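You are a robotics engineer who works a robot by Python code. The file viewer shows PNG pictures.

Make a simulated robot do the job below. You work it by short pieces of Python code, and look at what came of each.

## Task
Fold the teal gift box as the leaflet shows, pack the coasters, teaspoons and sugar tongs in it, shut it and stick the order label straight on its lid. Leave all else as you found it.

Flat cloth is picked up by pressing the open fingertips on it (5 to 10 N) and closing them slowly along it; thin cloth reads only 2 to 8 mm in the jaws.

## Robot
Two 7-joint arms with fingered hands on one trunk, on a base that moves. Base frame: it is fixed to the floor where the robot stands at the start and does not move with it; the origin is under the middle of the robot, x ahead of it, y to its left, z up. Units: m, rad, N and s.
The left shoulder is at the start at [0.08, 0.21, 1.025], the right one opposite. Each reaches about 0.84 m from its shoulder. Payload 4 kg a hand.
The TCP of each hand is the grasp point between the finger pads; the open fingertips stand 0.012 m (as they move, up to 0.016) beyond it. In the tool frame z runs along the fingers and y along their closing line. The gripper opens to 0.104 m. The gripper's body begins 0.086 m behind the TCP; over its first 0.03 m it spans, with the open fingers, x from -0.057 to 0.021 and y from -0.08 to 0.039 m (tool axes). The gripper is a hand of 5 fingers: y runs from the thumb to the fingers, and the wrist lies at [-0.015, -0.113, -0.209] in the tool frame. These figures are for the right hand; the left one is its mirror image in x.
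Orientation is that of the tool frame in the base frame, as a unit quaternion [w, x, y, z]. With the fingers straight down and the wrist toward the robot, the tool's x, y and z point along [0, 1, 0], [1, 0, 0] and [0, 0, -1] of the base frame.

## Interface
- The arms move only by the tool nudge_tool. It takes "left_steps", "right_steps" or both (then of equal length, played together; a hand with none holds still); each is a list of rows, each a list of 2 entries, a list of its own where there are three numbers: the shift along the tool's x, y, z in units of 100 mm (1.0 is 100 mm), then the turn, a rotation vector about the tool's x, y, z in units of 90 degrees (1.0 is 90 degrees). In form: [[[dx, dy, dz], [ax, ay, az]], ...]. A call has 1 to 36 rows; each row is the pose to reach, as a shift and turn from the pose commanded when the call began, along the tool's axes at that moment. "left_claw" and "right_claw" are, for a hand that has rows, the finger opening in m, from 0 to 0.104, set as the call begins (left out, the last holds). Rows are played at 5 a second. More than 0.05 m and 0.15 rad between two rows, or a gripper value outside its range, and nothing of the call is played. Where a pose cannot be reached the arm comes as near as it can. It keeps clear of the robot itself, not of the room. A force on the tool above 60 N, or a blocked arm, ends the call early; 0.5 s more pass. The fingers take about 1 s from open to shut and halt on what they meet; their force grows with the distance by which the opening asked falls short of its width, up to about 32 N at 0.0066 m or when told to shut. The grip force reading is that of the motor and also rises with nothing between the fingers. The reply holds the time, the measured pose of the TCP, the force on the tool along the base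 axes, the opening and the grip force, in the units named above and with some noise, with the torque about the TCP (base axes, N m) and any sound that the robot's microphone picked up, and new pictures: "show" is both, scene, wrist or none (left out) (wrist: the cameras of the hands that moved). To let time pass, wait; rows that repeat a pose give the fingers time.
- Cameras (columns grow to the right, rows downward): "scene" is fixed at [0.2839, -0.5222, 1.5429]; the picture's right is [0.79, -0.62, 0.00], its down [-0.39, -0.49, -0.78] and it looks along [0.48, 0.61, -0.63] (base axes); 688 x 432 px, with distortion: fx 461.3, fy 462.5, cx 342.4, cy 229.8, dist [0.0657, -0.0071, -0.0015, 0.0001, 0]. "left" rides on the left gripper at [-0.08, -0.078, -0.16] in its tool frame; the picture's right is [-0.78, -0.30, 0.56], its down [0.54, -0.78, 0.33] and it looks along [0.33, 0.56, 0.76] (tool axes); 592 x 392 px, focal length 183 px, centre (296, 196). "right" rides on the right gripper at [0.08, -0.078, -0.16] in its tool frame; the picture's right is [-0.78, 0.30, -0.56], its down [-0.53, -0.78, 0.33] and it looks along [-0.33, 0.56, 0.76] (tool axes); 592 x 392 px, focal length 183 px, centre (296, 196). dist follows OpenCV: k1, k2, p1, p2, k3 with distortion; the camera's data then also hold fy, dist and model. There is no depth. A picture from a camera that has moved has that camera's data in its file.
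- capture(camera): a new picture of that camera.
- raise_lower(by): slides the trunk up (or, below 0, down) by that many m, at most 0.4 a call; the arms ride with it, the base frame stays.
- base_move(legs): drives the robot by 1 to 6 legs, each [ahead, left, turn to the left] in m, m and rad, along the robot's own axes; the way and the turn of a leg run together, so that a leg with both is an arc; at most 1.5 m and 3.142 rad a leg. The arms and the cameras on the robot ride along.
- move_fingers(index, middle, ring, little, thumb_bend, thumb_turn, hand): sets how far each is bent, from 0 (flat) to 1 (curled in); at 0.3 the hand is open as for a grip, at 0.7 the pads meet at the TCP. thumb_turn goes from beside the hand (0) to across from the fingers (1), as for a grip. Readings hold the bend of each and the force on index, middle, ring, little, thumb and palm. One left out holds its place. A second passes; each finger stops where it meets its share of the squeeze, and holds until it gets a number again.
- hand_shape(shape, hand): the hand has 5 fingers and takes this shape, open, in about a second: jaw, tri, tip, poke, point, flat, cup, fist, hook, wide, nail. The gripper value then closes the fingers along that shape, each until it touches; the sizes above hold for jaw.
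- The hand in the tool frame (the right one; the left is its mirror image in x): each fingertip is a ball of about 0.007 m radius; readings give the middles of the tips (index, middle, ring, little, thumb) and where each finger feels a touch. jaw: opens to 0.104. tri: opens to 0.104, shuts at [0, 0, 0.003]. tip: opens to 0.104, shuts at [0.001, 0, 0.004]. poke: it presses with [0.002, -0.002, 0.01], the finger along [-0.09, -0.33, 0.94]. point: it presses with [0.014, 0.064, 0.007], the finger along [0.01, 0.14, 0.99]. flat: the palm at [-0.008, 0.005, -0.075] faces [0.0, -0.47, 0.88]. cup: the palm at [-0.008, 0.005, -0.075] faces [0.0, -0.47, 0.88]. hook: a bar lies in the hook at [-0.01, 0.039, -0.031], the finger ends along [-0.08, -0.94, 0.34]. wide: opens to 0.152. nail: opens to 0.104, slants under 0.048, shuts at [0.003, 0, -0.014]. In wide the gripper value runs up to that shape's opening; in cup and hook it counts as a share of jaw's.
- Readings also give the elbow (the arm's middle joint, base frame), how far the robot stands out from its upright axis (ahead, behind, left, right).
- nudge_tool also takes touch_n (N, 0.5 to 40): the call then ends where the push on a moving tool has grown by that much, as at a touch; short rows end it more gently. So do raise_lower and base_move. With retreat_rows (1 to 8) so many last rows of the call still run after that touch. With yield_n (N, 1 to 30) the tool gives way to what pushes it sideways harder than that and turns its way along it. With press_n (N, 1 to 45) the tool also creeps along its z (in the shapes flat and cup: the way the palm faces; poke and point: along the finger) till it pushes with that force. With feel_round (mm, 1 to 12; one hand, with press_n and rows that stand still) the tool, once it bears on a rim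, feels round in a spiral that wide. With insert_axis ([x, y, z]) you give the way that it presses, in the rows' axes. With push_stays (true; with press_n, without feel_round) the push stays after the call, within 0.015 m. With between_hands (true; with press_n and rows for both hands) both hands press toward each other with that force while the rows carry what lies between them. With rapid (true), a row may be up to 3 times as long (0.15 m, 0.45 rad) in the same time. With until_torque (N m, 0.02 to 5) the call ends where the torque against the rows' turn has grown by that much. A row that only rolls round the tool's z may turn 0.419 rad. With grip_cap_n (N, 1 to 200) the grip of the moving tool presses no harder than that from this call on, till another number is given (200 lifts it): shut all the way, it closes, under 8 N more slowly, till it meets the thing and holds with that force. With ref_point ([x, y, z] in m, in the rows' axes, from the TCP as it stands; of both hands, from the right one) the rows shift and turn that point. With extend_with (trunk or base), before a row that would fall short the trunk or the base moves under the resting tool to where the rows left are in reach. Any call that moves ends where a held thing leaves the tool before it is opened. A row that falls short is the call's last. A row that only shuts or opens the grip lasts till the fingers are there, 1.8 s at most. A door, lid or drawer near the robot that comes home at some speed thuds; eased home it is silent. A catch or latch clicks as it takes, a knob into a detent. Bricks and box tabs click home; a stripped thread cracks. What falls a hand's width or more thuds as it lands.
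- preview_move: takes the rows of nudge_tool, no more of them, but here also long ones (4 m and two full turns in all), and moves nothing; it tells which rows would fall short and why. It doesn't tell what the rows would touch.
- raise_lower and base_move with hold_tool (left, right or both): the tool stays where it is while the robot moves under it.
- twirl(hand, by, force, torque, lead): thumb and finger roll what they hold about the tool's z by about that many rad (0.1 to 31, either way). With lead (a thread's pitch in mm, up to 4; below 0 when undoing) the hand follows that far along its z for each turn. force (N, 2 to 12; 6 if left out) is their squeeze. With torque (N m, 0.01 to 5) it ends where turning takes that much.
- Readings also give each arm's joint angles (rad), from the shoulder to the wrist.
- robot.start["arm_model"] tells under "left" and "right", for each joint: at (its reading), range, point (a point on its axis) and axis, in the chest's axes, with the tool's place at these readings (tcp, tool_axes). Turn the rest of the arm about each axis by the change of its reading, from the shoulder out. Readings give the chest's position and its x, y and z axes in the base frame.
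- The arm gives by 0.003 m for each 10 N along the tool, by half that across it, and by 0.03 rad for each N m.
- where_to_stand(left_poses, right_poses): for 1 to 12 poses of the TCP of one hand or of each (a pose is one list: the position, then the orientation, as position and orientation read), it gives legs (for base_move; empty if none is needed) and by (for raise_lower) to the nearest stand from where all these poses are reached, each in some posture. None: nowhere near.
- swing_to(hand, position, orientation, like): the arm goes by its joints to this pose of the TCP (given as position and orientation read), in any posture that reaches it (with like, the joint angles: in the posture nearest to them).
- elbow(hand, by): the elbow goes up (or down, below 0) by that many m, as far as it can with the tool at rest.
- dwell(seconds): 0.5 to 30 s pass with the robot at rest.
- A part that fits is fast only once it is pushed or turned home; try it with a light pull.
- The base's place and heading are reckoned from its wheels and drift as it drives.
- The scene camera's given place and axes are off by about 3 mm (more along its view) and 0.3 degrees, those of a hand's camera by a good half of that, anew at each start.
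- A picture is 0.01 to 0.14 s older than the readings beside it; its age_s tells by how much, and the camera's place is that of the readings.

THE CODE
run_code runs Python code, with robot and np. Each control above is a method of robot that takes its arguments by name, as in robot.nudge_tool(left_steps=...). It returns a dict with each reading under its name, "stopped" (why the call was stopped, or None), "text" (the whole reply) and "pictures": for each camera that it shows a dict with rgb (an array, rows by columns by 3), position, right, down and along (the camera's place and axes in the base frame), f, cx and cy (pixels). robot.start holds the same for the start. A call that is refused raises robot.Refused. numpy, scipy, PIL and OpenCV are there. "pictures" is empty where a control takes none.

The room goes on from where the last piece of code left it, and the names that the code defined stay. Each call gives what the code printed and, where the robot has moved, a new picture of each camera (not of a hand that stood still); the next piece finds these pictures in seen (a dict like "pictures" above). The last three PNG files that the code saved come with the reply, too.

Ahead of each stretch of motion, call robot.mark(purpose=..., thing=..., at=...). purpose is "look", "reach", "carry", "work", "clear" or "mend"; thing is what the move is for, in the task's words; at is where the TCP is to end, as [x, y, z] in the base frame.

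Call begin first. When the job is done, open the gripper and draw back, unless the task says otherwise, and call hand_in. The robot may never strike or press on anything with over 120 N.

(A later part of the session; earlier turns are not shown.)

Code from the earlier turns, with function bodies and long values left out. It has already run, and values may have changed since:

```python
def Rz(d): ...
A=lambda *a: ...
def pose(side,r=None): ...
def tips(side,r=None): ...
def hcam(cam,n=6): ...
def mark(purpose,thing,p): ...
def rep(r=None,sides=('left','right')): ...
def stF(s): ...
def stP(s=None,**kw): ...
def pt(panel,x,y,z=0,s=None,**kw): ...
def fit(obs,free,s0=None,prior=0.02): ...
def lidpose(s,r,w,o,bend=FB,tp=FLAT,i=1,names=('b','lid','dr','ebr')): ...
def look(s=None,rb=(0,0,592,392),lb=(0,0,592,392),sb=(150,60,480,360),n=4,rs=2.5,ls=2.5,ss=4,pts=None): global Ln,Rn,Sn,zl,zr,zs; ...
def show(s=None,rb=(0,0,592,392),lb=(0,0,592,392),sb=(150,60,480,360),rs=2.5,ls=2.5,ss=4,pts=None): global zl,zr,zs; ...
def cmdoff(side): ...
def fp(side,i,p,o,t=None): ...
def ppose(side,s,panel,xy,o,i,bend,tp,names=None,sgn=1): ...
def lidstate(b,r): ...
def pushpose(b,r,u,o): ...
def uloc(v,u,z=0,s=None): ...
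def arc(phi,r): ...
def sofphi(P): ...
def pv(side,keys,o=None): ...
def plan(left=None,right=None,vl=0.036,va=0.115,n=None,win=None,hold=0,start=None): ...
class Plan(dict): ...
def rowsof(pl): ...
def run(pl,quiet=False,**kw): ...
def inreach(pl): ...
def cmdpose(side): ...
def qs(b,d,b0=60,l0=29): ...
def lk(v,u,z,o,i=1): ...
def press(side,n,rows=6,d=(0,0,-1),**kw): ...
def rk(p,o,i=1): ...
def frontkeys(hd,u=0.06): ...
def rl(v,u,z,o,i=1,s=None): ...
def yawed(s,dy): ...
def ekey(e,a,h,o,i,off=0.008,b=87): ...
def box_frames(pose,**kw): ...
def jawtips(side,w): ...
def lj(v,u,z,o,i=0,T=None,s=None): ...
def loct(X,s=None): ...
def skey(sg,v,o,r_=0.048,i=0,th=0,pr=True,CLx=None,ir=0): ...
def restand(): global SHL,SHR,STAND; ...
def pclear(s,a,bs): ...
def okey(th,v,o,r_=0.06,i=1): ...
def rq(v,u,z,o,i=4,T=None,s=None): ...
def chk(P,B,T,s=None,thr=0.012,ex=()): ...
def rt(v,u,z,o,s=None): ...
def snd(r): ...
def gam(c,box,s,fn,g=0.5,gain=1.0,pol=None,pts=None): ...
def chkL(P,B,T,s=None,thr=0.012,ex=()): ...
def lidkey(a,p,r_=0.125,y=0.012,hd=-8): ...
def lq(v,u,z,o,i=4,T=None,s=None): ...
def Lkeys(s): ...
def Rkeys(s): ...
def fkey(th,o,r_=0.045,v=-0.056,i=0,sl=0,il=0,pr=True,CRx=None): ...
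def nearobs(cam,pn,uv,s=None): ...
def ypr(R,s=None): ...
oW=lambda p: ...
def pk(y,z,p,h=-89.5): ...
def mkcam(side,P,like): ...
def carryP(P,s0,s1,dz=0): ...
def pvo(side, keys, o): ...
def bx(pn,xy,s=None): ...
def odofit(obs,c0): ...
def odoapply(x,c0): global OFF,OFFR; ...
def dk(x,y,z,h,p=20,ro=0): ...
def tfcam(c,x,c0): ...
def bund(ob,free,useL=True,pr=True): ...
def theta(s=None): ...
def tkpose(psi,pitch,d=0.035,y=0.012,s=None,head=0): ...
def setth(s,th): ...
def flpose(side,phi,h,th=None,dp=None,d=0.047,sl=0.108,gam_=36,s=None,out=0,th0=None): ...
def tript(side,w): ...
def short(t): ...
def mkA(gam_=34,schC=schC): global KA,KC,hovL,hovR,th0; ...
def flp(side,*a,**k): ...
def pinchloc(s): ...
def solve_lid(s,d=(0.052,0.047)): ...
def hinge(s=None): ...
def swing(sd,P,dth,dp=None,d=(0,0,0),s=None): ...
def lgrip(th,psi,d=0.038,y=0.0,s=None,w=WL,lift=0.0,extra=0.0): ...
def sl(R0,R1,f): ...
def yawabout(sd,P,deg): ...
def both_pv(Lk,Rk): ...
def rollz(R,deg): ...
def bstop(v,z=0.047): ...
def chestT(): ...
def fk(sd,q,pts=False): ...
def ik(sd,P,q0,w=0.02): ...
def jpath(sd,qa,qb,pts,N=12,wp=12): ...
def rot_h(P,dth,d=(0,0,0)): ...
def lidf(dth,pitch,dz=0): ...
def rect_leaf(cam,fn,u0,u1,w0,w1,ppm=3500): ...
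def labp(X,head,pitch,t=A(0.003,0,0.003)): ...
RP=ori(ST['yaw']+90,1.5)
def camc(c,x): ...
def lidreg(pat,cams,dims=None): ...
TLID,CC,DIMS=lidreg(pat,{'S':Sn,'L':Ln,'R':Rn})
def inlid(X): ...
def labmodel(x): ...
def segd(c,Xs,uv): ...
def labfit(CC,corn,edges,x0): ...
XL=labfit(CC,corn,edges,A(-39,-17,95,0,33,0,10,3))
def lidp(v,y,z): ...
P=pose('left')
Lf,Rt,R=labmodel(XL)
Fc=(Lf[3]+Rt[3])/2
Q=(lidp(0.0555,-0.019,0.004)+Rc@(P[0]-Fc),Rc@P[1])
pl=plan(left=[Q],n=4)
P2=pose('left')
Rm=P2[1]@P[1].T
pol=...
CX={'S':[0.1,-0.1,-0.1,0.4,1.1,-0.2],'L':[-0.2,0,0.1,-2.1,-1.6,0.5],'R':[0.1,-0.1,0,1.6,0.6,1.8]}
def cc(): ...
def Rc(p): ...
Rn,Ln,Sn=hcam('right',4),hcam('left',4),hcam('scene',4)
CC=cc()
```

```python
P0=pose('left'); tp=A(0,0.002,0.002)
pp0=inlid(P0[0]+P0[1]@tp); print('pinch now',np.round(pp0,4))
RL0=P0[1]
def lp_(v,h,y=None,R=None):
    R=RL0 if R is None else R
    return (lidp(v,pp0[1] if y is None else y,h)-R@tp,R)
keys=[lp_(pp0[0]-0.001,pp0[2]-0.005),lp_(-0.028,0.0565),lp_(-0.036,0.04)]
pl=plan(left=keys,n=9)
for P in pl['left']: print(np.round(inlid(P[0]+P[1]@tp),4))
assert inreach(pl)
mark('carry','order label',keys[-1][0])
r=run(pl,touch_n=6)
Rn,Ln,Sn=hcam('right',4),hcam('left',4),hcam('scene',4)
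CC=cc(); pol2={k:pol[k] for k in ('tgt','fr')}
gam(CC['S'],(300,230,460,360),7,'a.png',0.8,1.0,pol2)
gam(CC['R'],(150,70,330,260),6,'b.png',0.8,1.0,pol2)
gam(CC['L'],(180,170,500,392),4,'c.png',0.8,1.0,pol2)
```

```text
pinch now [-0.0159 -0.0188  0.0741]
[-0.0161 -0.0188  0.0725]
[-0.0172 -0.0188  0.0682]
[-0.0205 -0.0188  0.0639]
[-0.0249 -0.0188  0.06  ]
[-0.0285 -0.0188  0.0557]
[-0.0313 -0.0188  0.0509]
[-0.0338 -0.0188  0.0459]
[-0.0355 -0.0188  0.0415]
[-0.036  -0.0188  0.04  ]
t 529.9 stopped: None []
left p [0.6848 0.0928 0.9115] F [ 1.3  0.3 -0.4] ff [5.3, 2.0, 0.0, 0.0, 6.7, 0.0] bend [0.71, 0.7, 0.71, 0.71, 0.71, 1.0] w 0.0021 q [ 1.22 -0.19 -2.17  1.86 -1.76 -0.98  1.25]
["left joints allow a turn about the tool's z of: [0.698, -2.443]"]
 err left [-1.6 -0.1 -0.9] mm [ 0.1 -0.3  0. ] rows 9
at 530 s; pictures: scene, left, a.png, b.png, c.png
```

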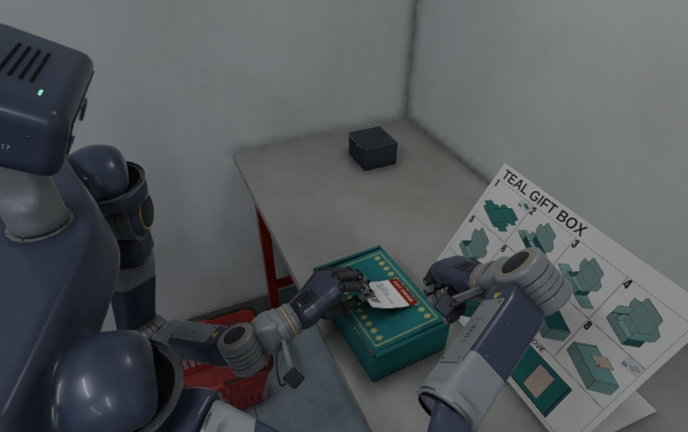

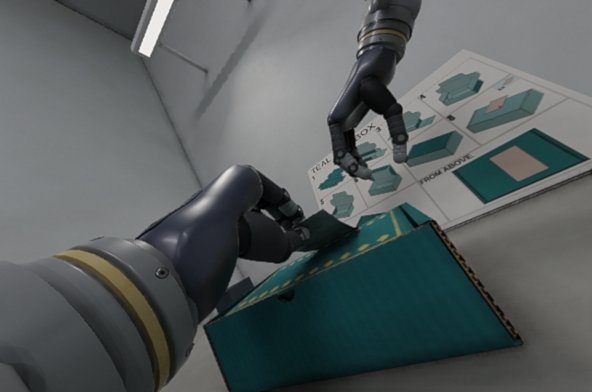

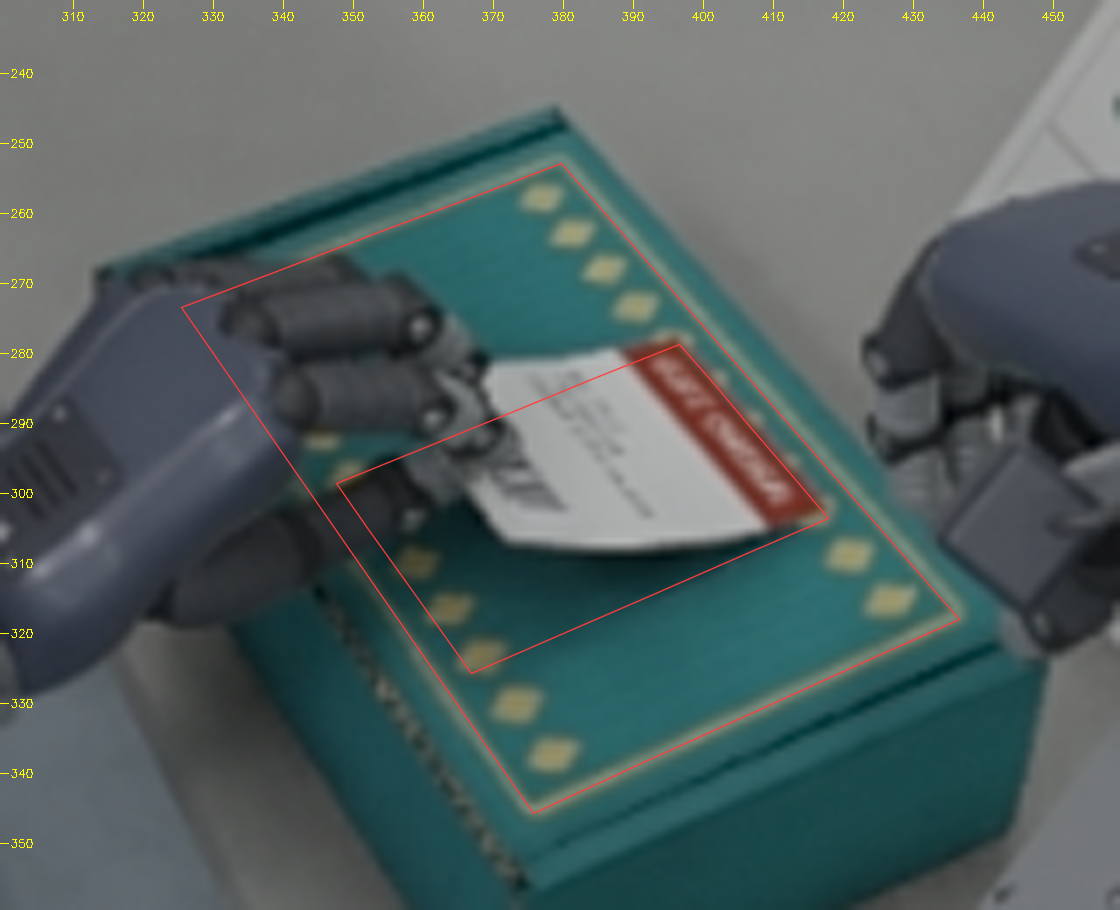

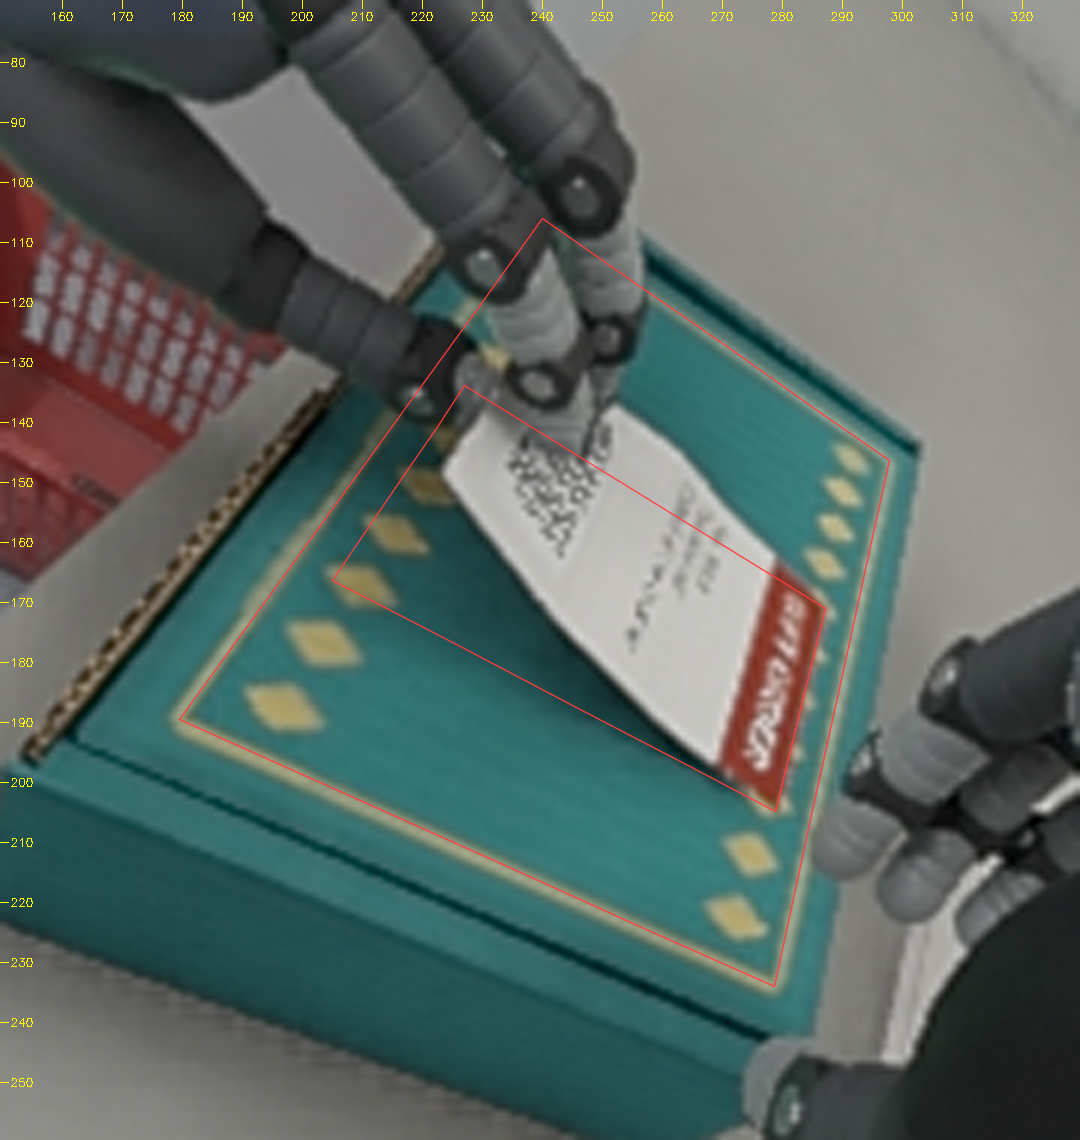

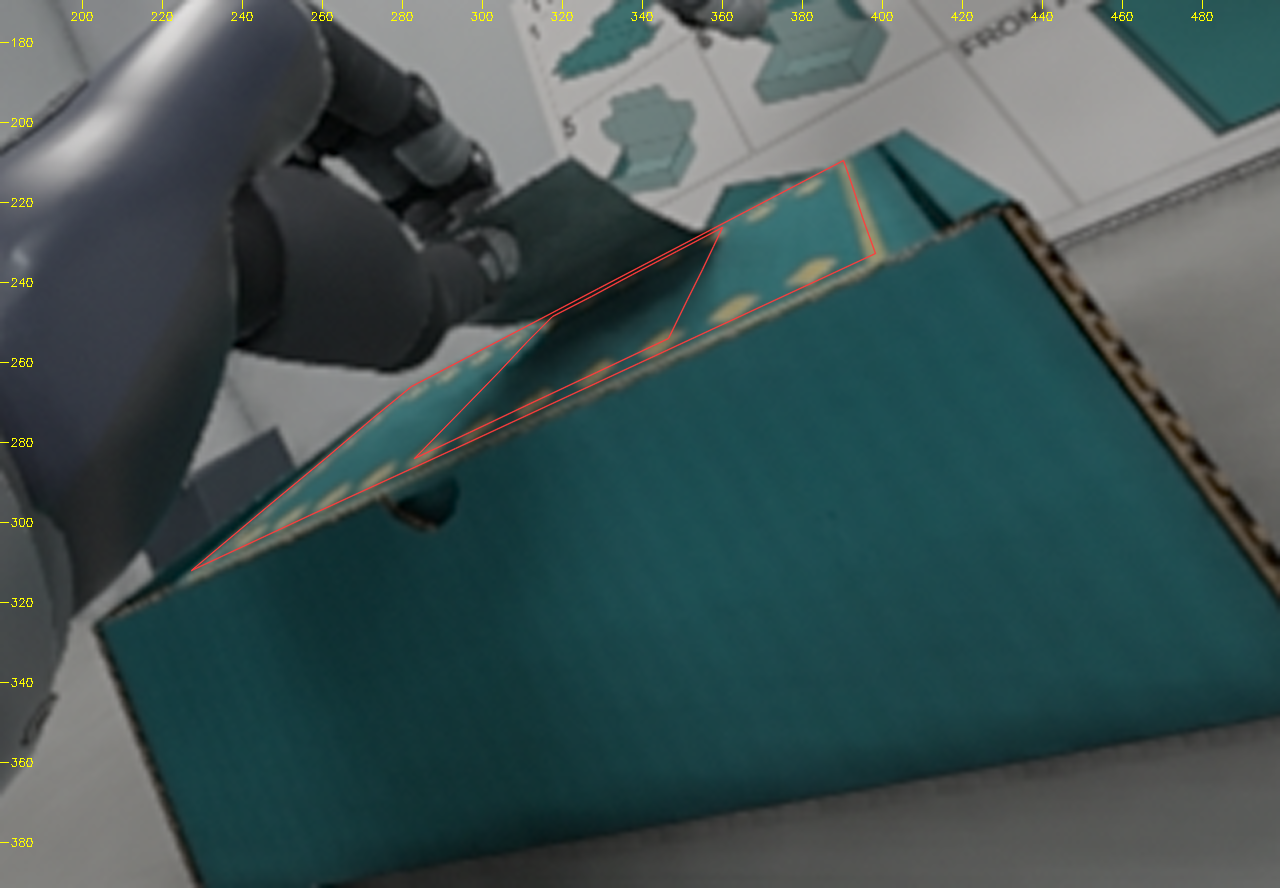

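```python
P0=pose('left'); print('pinch',np.round(inlid(P0[0]+P0[1]@tp),4))
print(ypr(RP))
RL0=P0[1]
kl=[lp_(-0.0397,0.0265)]
kr=[(lidp(0.044,-0.045,0.042),RP),(lidp(0.040,-0.022,0.028),RP),(lidp(0.039,-0.019,0.016),RP)]
pl=plan(left=kl,right=kr,win={'left':(0,0.6)})
for a,b in zip(pl['left'],pl['right']): print(np.round(inlid(a[0]+a[1]@tp),4),np.round(inlid(b[0]),4))
T,B=jawtips('right',0.03)
print('right tips at end',np.round([inlid(kr[-1][0]+RP@t) for t in T],4))
print(inreach(pl))
```

```text
pinch [-0.0376 -0.0188  0.0392]
[90.   1.5  0. ]
[-0.0382 -0.0188  0.0355] [ 0.0473 -0.1103  0.0586]
[-0.0391 -0.0188  0.0302] [ 0.0466 -0.0796  0.0529]
[-0.0397 -0.0188  0.0265] [ 0.0445 -0.0509  0.0441]
[-0.0397 -0.0188  0.0265] [ 0.0403 -0.0233  0.03  ]
[-0.0397 -0.0188  0.0265] [ 0.039 -0.019  0.016]
right tips at end [[ 0.033   0.0031  0.013 ]
 [ 0.05    0.0031  0.0123]
 [ 0.0664  0.0039  0.0159]
 [ 0.0817  0.0041  0.0295]
 [ 0.0389 -0.0419  0.0127]]
True
at 530 s; pictures: scene
```

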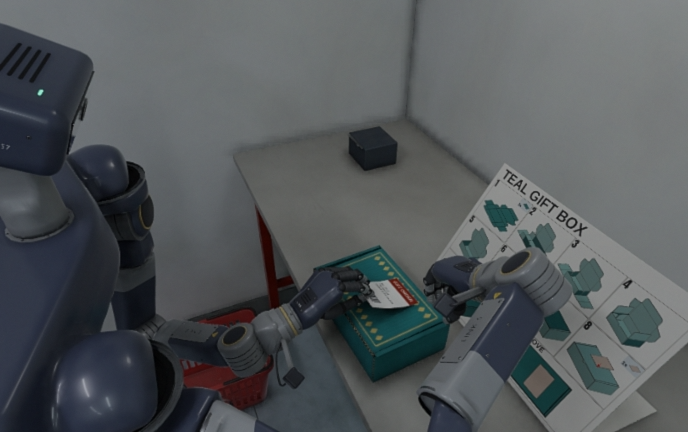

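```python
pl=plan(left=kl,right=kr,win={'left':(0,0.6)},n=10)
assert inreach(pl)
mark('reach','order label',kr[-1][0])
r=run(pl)
P0=pose('left'); print('pinch',np.round(inlid(P0[0]+P0[1]@tp),4))
print('R tips',np.round([inlid(t) for t in tips('right')],4))
Rn,Ln,Sn=hcam('right',4),hcam('left',4),hcam('scene',4)
CC=cc()
gam(CC['S'],(300,230,460,360),7,'a.png',0.8,1.0,pol2)
gam(CC['R'],(100,70,420,330),4,'b.png',0.8,1.0,pol2)
gam(CC['L'],(180,150,500,372),4,'c.png',0.8,1.0,pol2)
```

```text
t 532.1 stopped: None []
left p [0.6844 0.092  0.8997] F [-0.2  0.4  0.8] ff [5.3, 2.0, 0.2, 0.1, 6.7, 0.0] bend [0.71, 0.7, 0.71, 0.71, 0.71, 1.0] w 0.0021 q [ 1.2  -0.16 -2.16  1.84 -1.77 -1.    1.3 ]
right p [0.7651 0.099  0.8907] F [0.6 0.1 0.4] ff [0.0, 0.1, 0.1, 0.0, 0.1, 0.0] bend [0.59, 0.59, 0.58, 0.58, 0.59, 1.0] w 0.029 q [ 0.38  1.61 -1.47  1.1  -1.04  1.28  2.18]
["left joints allow a turn about the tool's z of: [0.873, -2.443]", "right joints allow a turn about the tool's z of: [0.524, -0.873]"]
 err left [ 1.3 -0.7  0.9] mm [-0.1  0.1  0. ] rows 10
 err right [ 0.6  1.3 -0.7] mm [-0.2  0.2 -0. ] rows 10
pinch [-0.0384 -0.0196  0.0274]
R tips [[ 0.0337  0.0047  0.0122]
 [ 0.0508  0.0042  0.0116]
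 [ 0.0669  0.0051  0.0152]
 [ 0.0825  0.0063  0.0264]
 [ 0.0393 -0.0408  0.0118]]
at 532 s; pictures: scene, right, left, a.png, b.png, c.png
```

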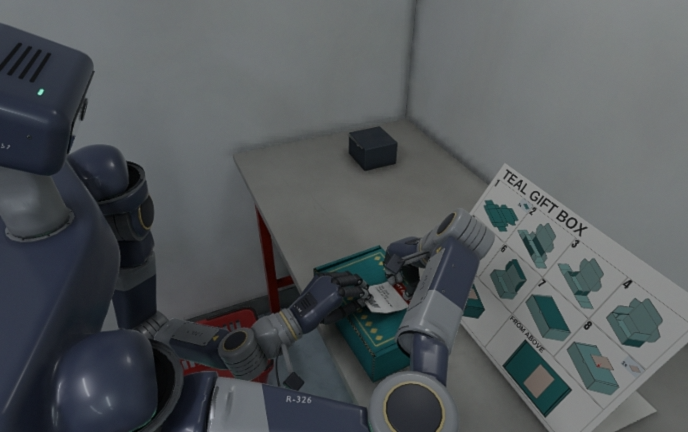

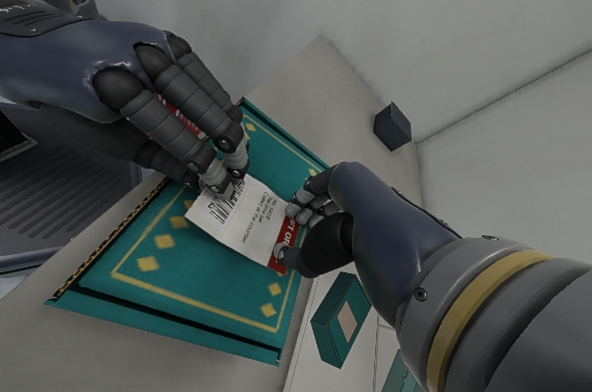

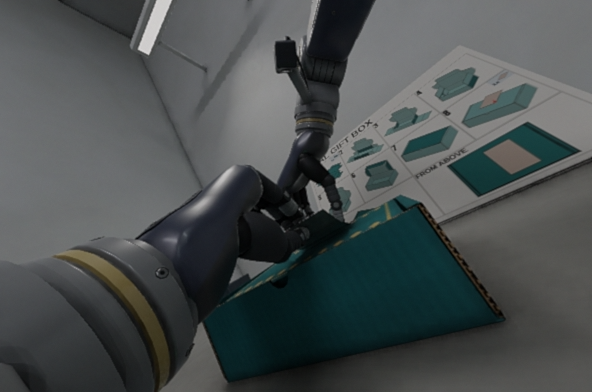

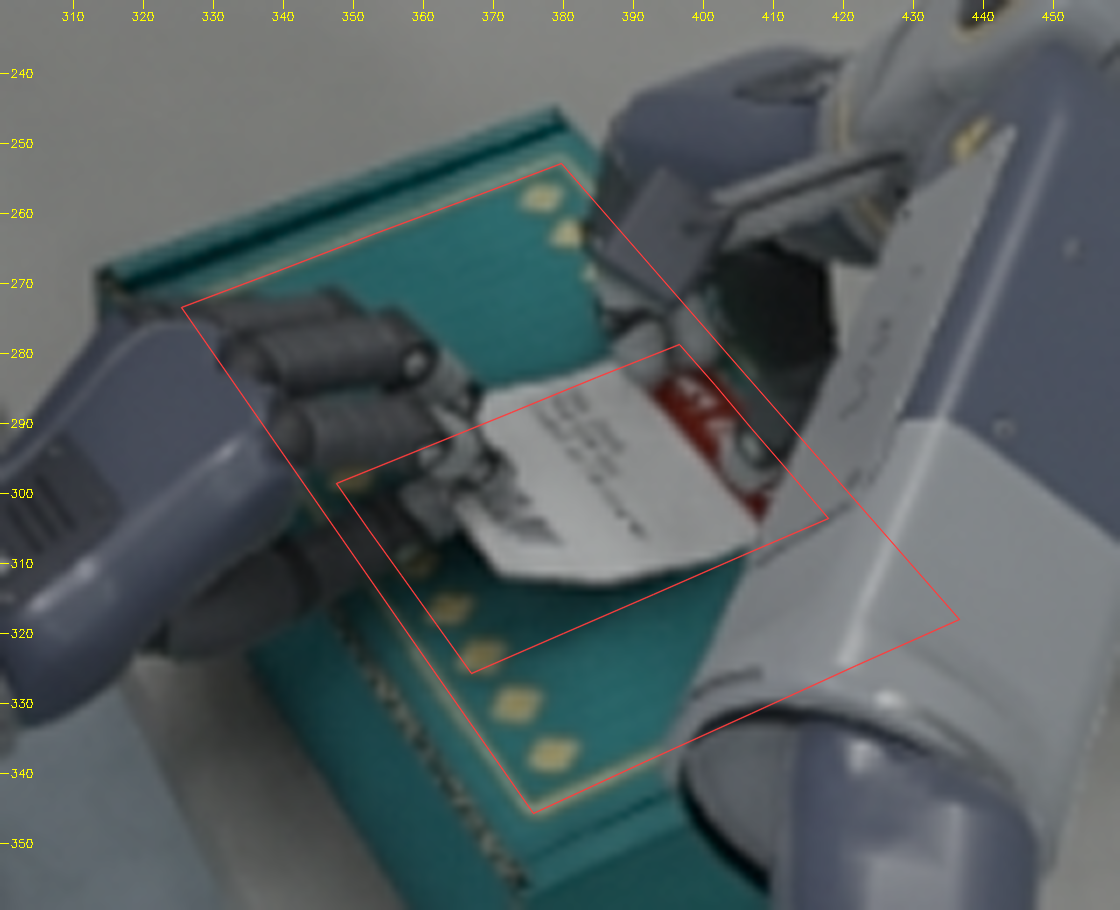

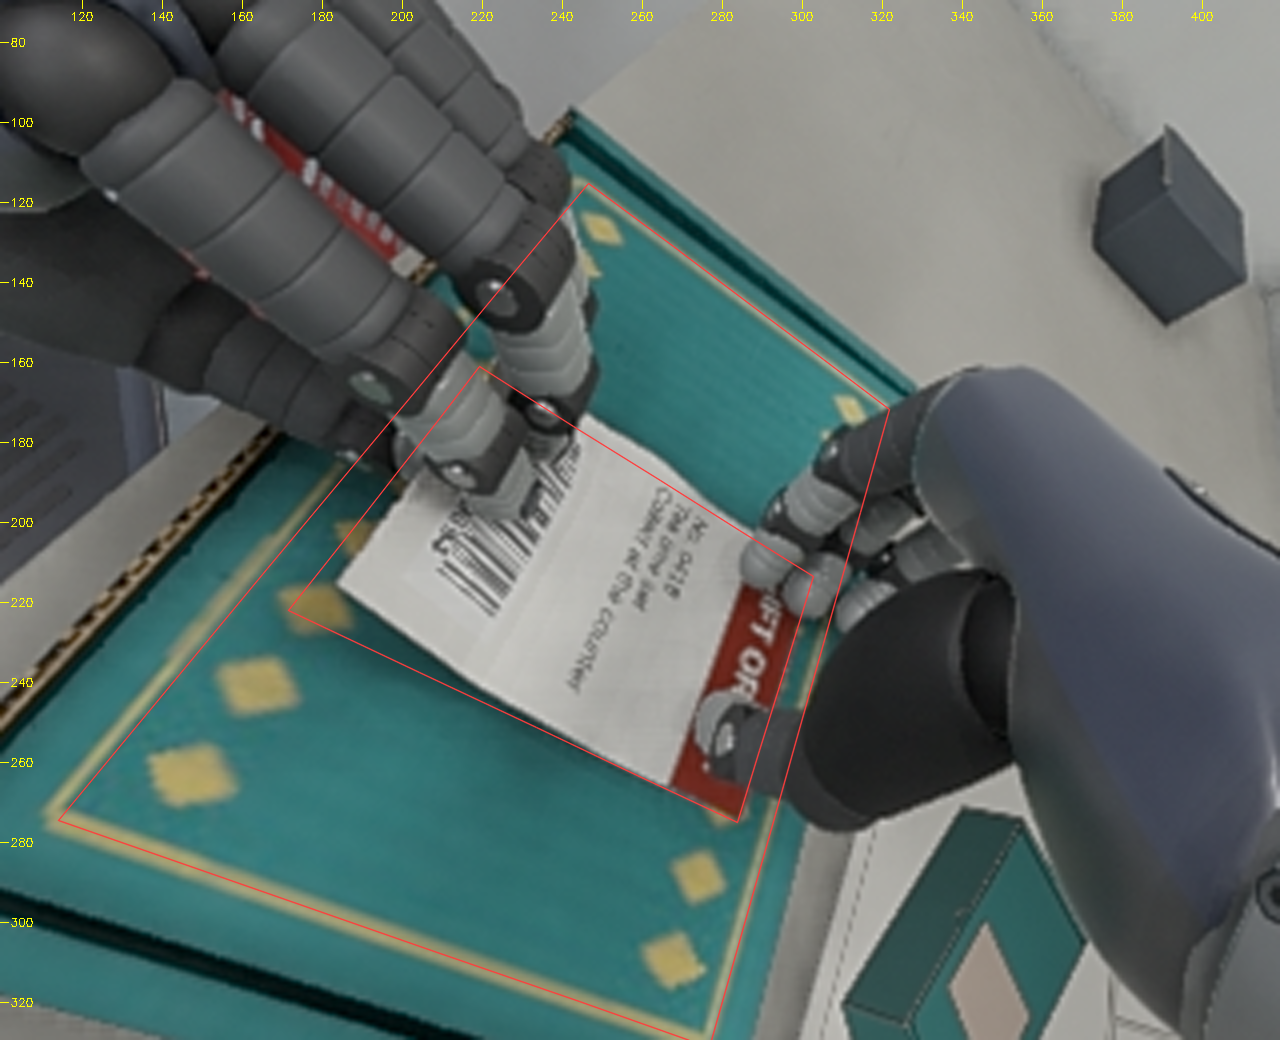

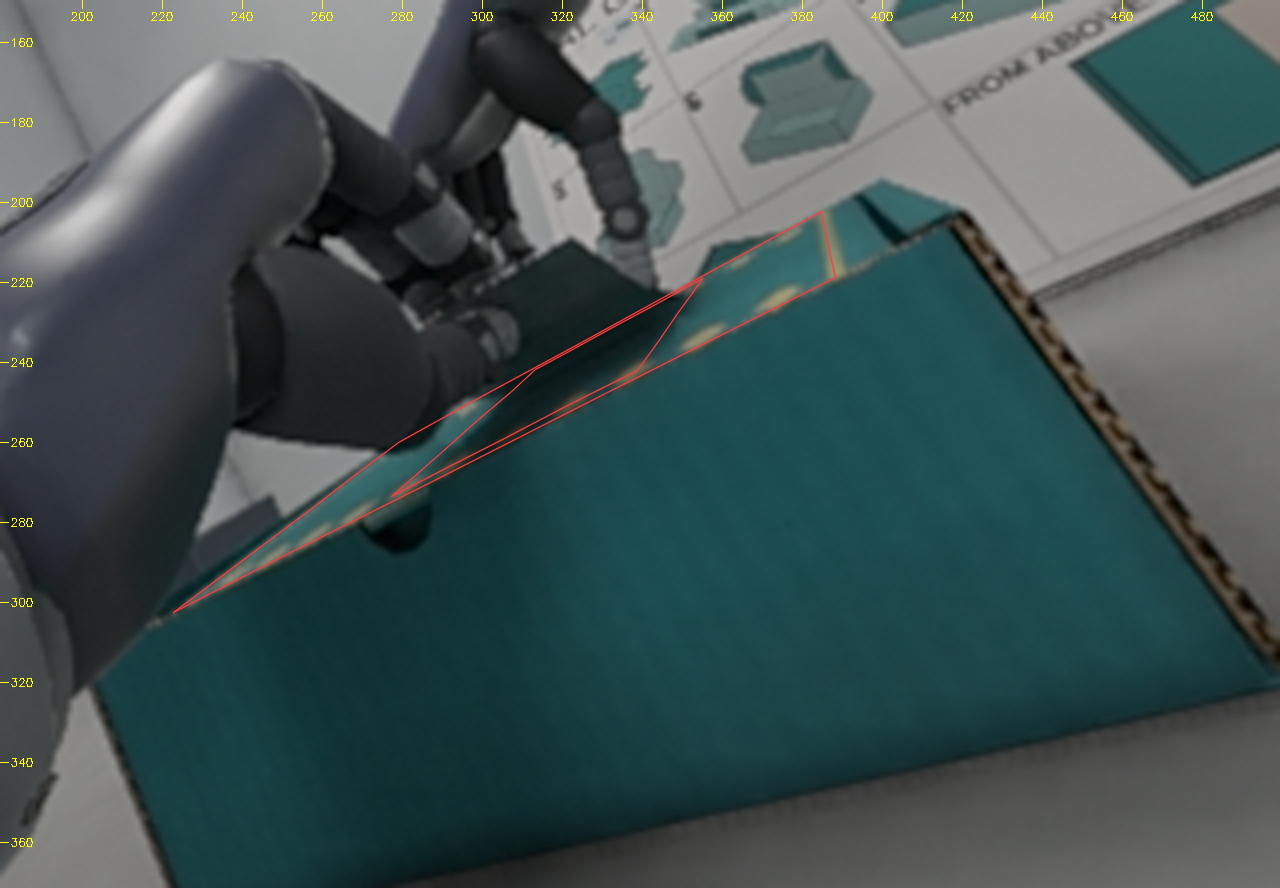

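```python
mark('work','order label',lidp(0.039,-0.019,0.009))
r=press('right',7,rows=8)
print('R tips',np.round([inlid(t) for t in tips('right')],4))
Rn,Ln,Sn=hcam('right',4),hcam('left',4),hcam('scene',4)
CC=cc()
gam(CC['S'],(300,230,460,360),7,'a.png',0.8,1.0,pol2)
gam(CC['R'],(100,70,420,330),4,'b.png',0.8,1.0,pol2)
gam(CC['L'],(180,150,500,372),4,'c.png',0.8,1.0,pol2)
```

```text
t 533.9 stopped: None []
right p [0.7643 0.0998 0.8877] F [ 0.1 -0.7  6.9] ff [0.0, 0.0, 0.0, 0.1, 6.8, 0.0] bend [0.59, 0.59, 0.58, 0.58, 0.59, 1.0] w 0.0297 q [ 0.38  1.6  -1.47  1.1  -1.05  1.27  2.17]
["right joints allow a turn about the tool's z of: [0.524, -1.047]"]
 err right [-0.8  0.8 -3. ] mm [-0.1 -0.1 -0.1] rows 8
R tips [[ 0.0329  0.0056  0.0092]
 [ 0.0501  0.0051  0.0086]
 [ 0.0661  0.0059  0.0122]
 [ 0.0817  0.0071  0.0235]
 [ 0.0384 -0.0399  0.0089]]
at 534 s; pictures: scene, right, a.png, b.png, c.png
```

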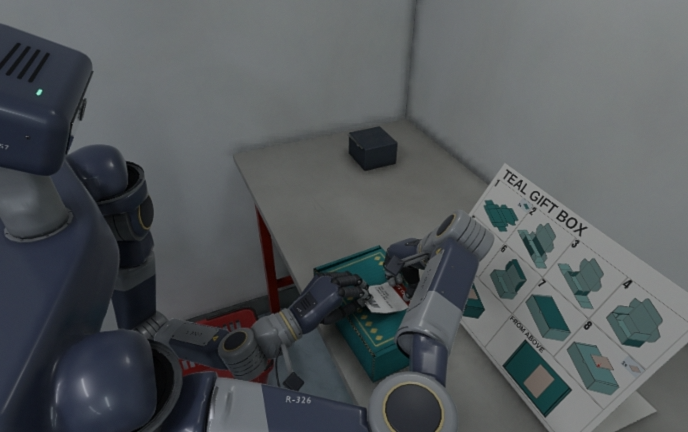

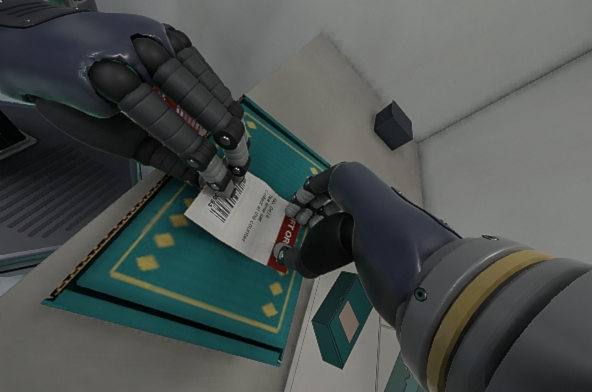

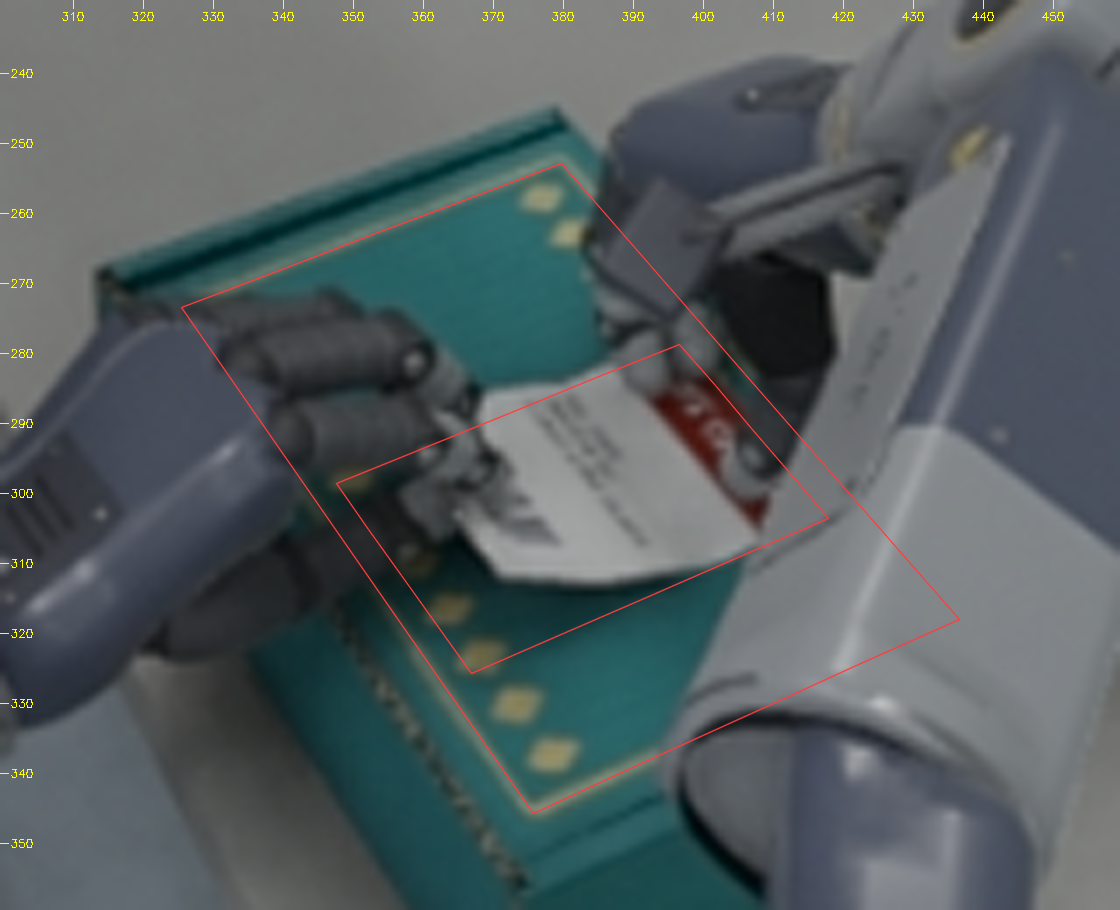

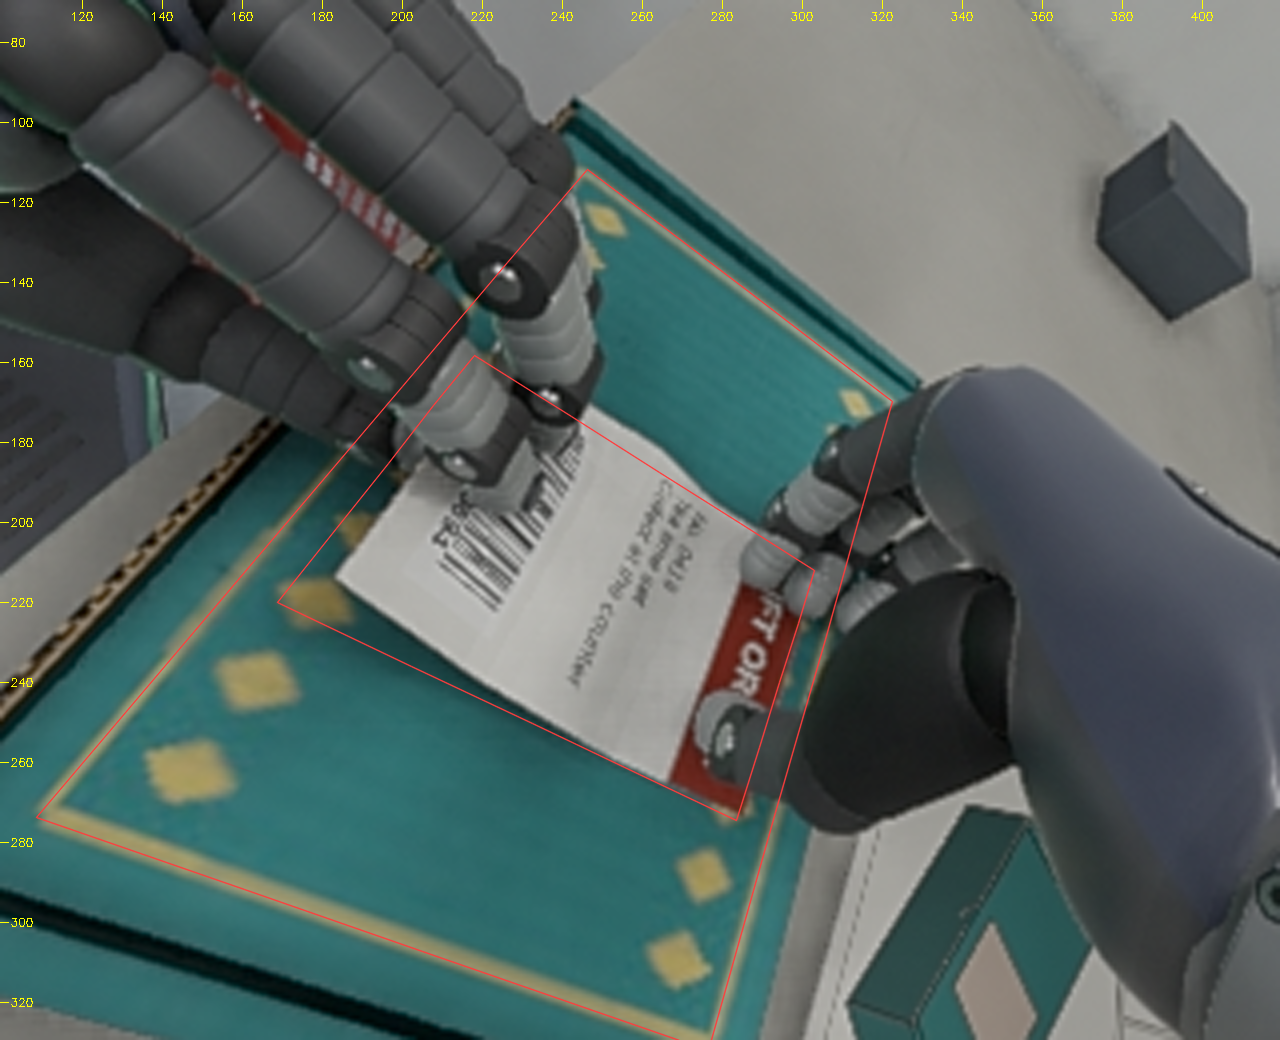

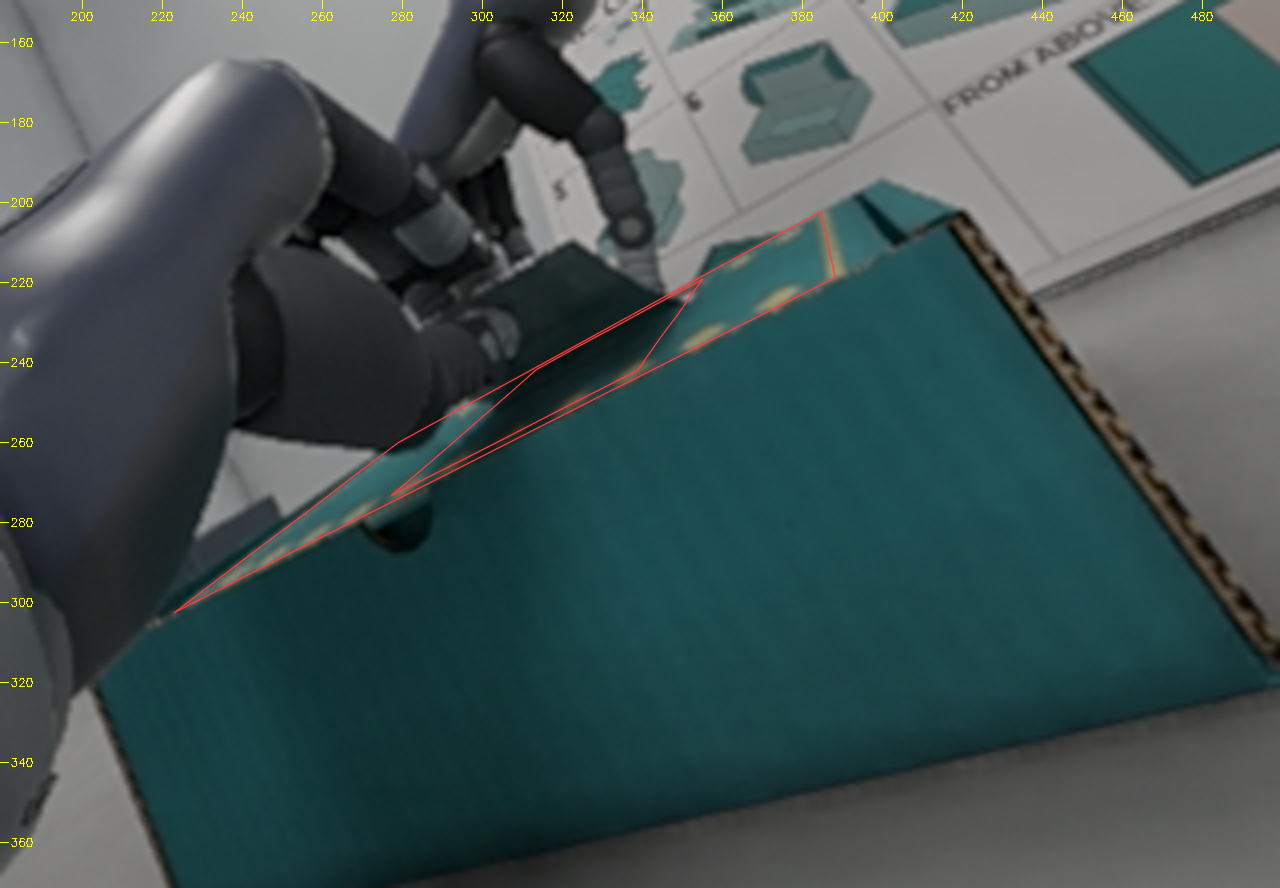

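```python
P0=pose('left'); RL0=P0[1]
d=TLID[:3,:3]
k=[(P0[0]+d@A(-0.002,0,0.002),RL0),(P0[0]+d@A(-0.02,0,0.005),RL0),(P0[0]+d@A(-0.05,0.005,0.014),RL0)]
pl=plan(left=k,n=9,win={'left':(0.15,1)})
for a in pl['left']: print(np.round(inlid(a[0]),4))
assert inreach(pl)
mark('clear','order label',k[-1][0])
r=run(pl,left_claw=0.010)
rep(r,['right'])
Rn,Ln,Sn=hcam('right',4),hcam('left',4),hcam('scene',4)
CC=cc()
gam(CC['S'],(300,230,460,360),7,'a.png',0.8,1.0,pol2)
gam(CC['R'],(100,70,420,330),4,'b.png',0.8,1.0,pol2)
gam(CC['L'],(180,150,500,372),4,'c.png',0.8,1.0,pol2)
```

```text
[-0.0413 -0.0198  0.0264]
[-0.0421 -0.0198  0.0274]
[-0.0475 -0.0198  0.0295]
[-0.0564 -0.0199  0.0307]
[-0.0649 -0.0195  0.0322]
[-0.0732 -0.0185  0.0344]
[-0.0814 -0.0171  0.0369]
[-0.0887 -0.0155  0.0394]
[-0.0913 -0.0148  0.0404]
t 537.6 stopped: None []
left p [0.6341 0.0927 0.912 ] F [1.  0.4 0.2] ff [0.0, 0.1, 0.1, 0.1, 0.7, 0.0] bend [0.7, 0.68, 0.7, 0.7, 0.67, 1.0] w 0.0082 q [ 1.03 -0.07 -2.21  1.93 -1.74 -1.22  1.23]
["left joints allow a turn about the tool's z of: [1.047, -2.443]"]
 err left [ 0.5 -1.1 -0.4] mm [-0.1 -0.   0.1] rows 9
t 537.6 stopped: None []
right p [0.7636 0.1001 0.8879] F [-2.1  0.5  7.2] ff [0.0, 0.0, 0.0, 0.1, 6.4, 0.0] bend [0.59, 0.59, 0.58, 0.58, 0.59, 1.0] w 0.0299 q [ 0.38  1.6  -1.47  1.1  -1.05  1.27  2.17]
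["left joints allow a turn about the tool's z of: [1.047, -2.443]"]
at 538 s; pictures: scene, left, a.png, b.png, c.png
```

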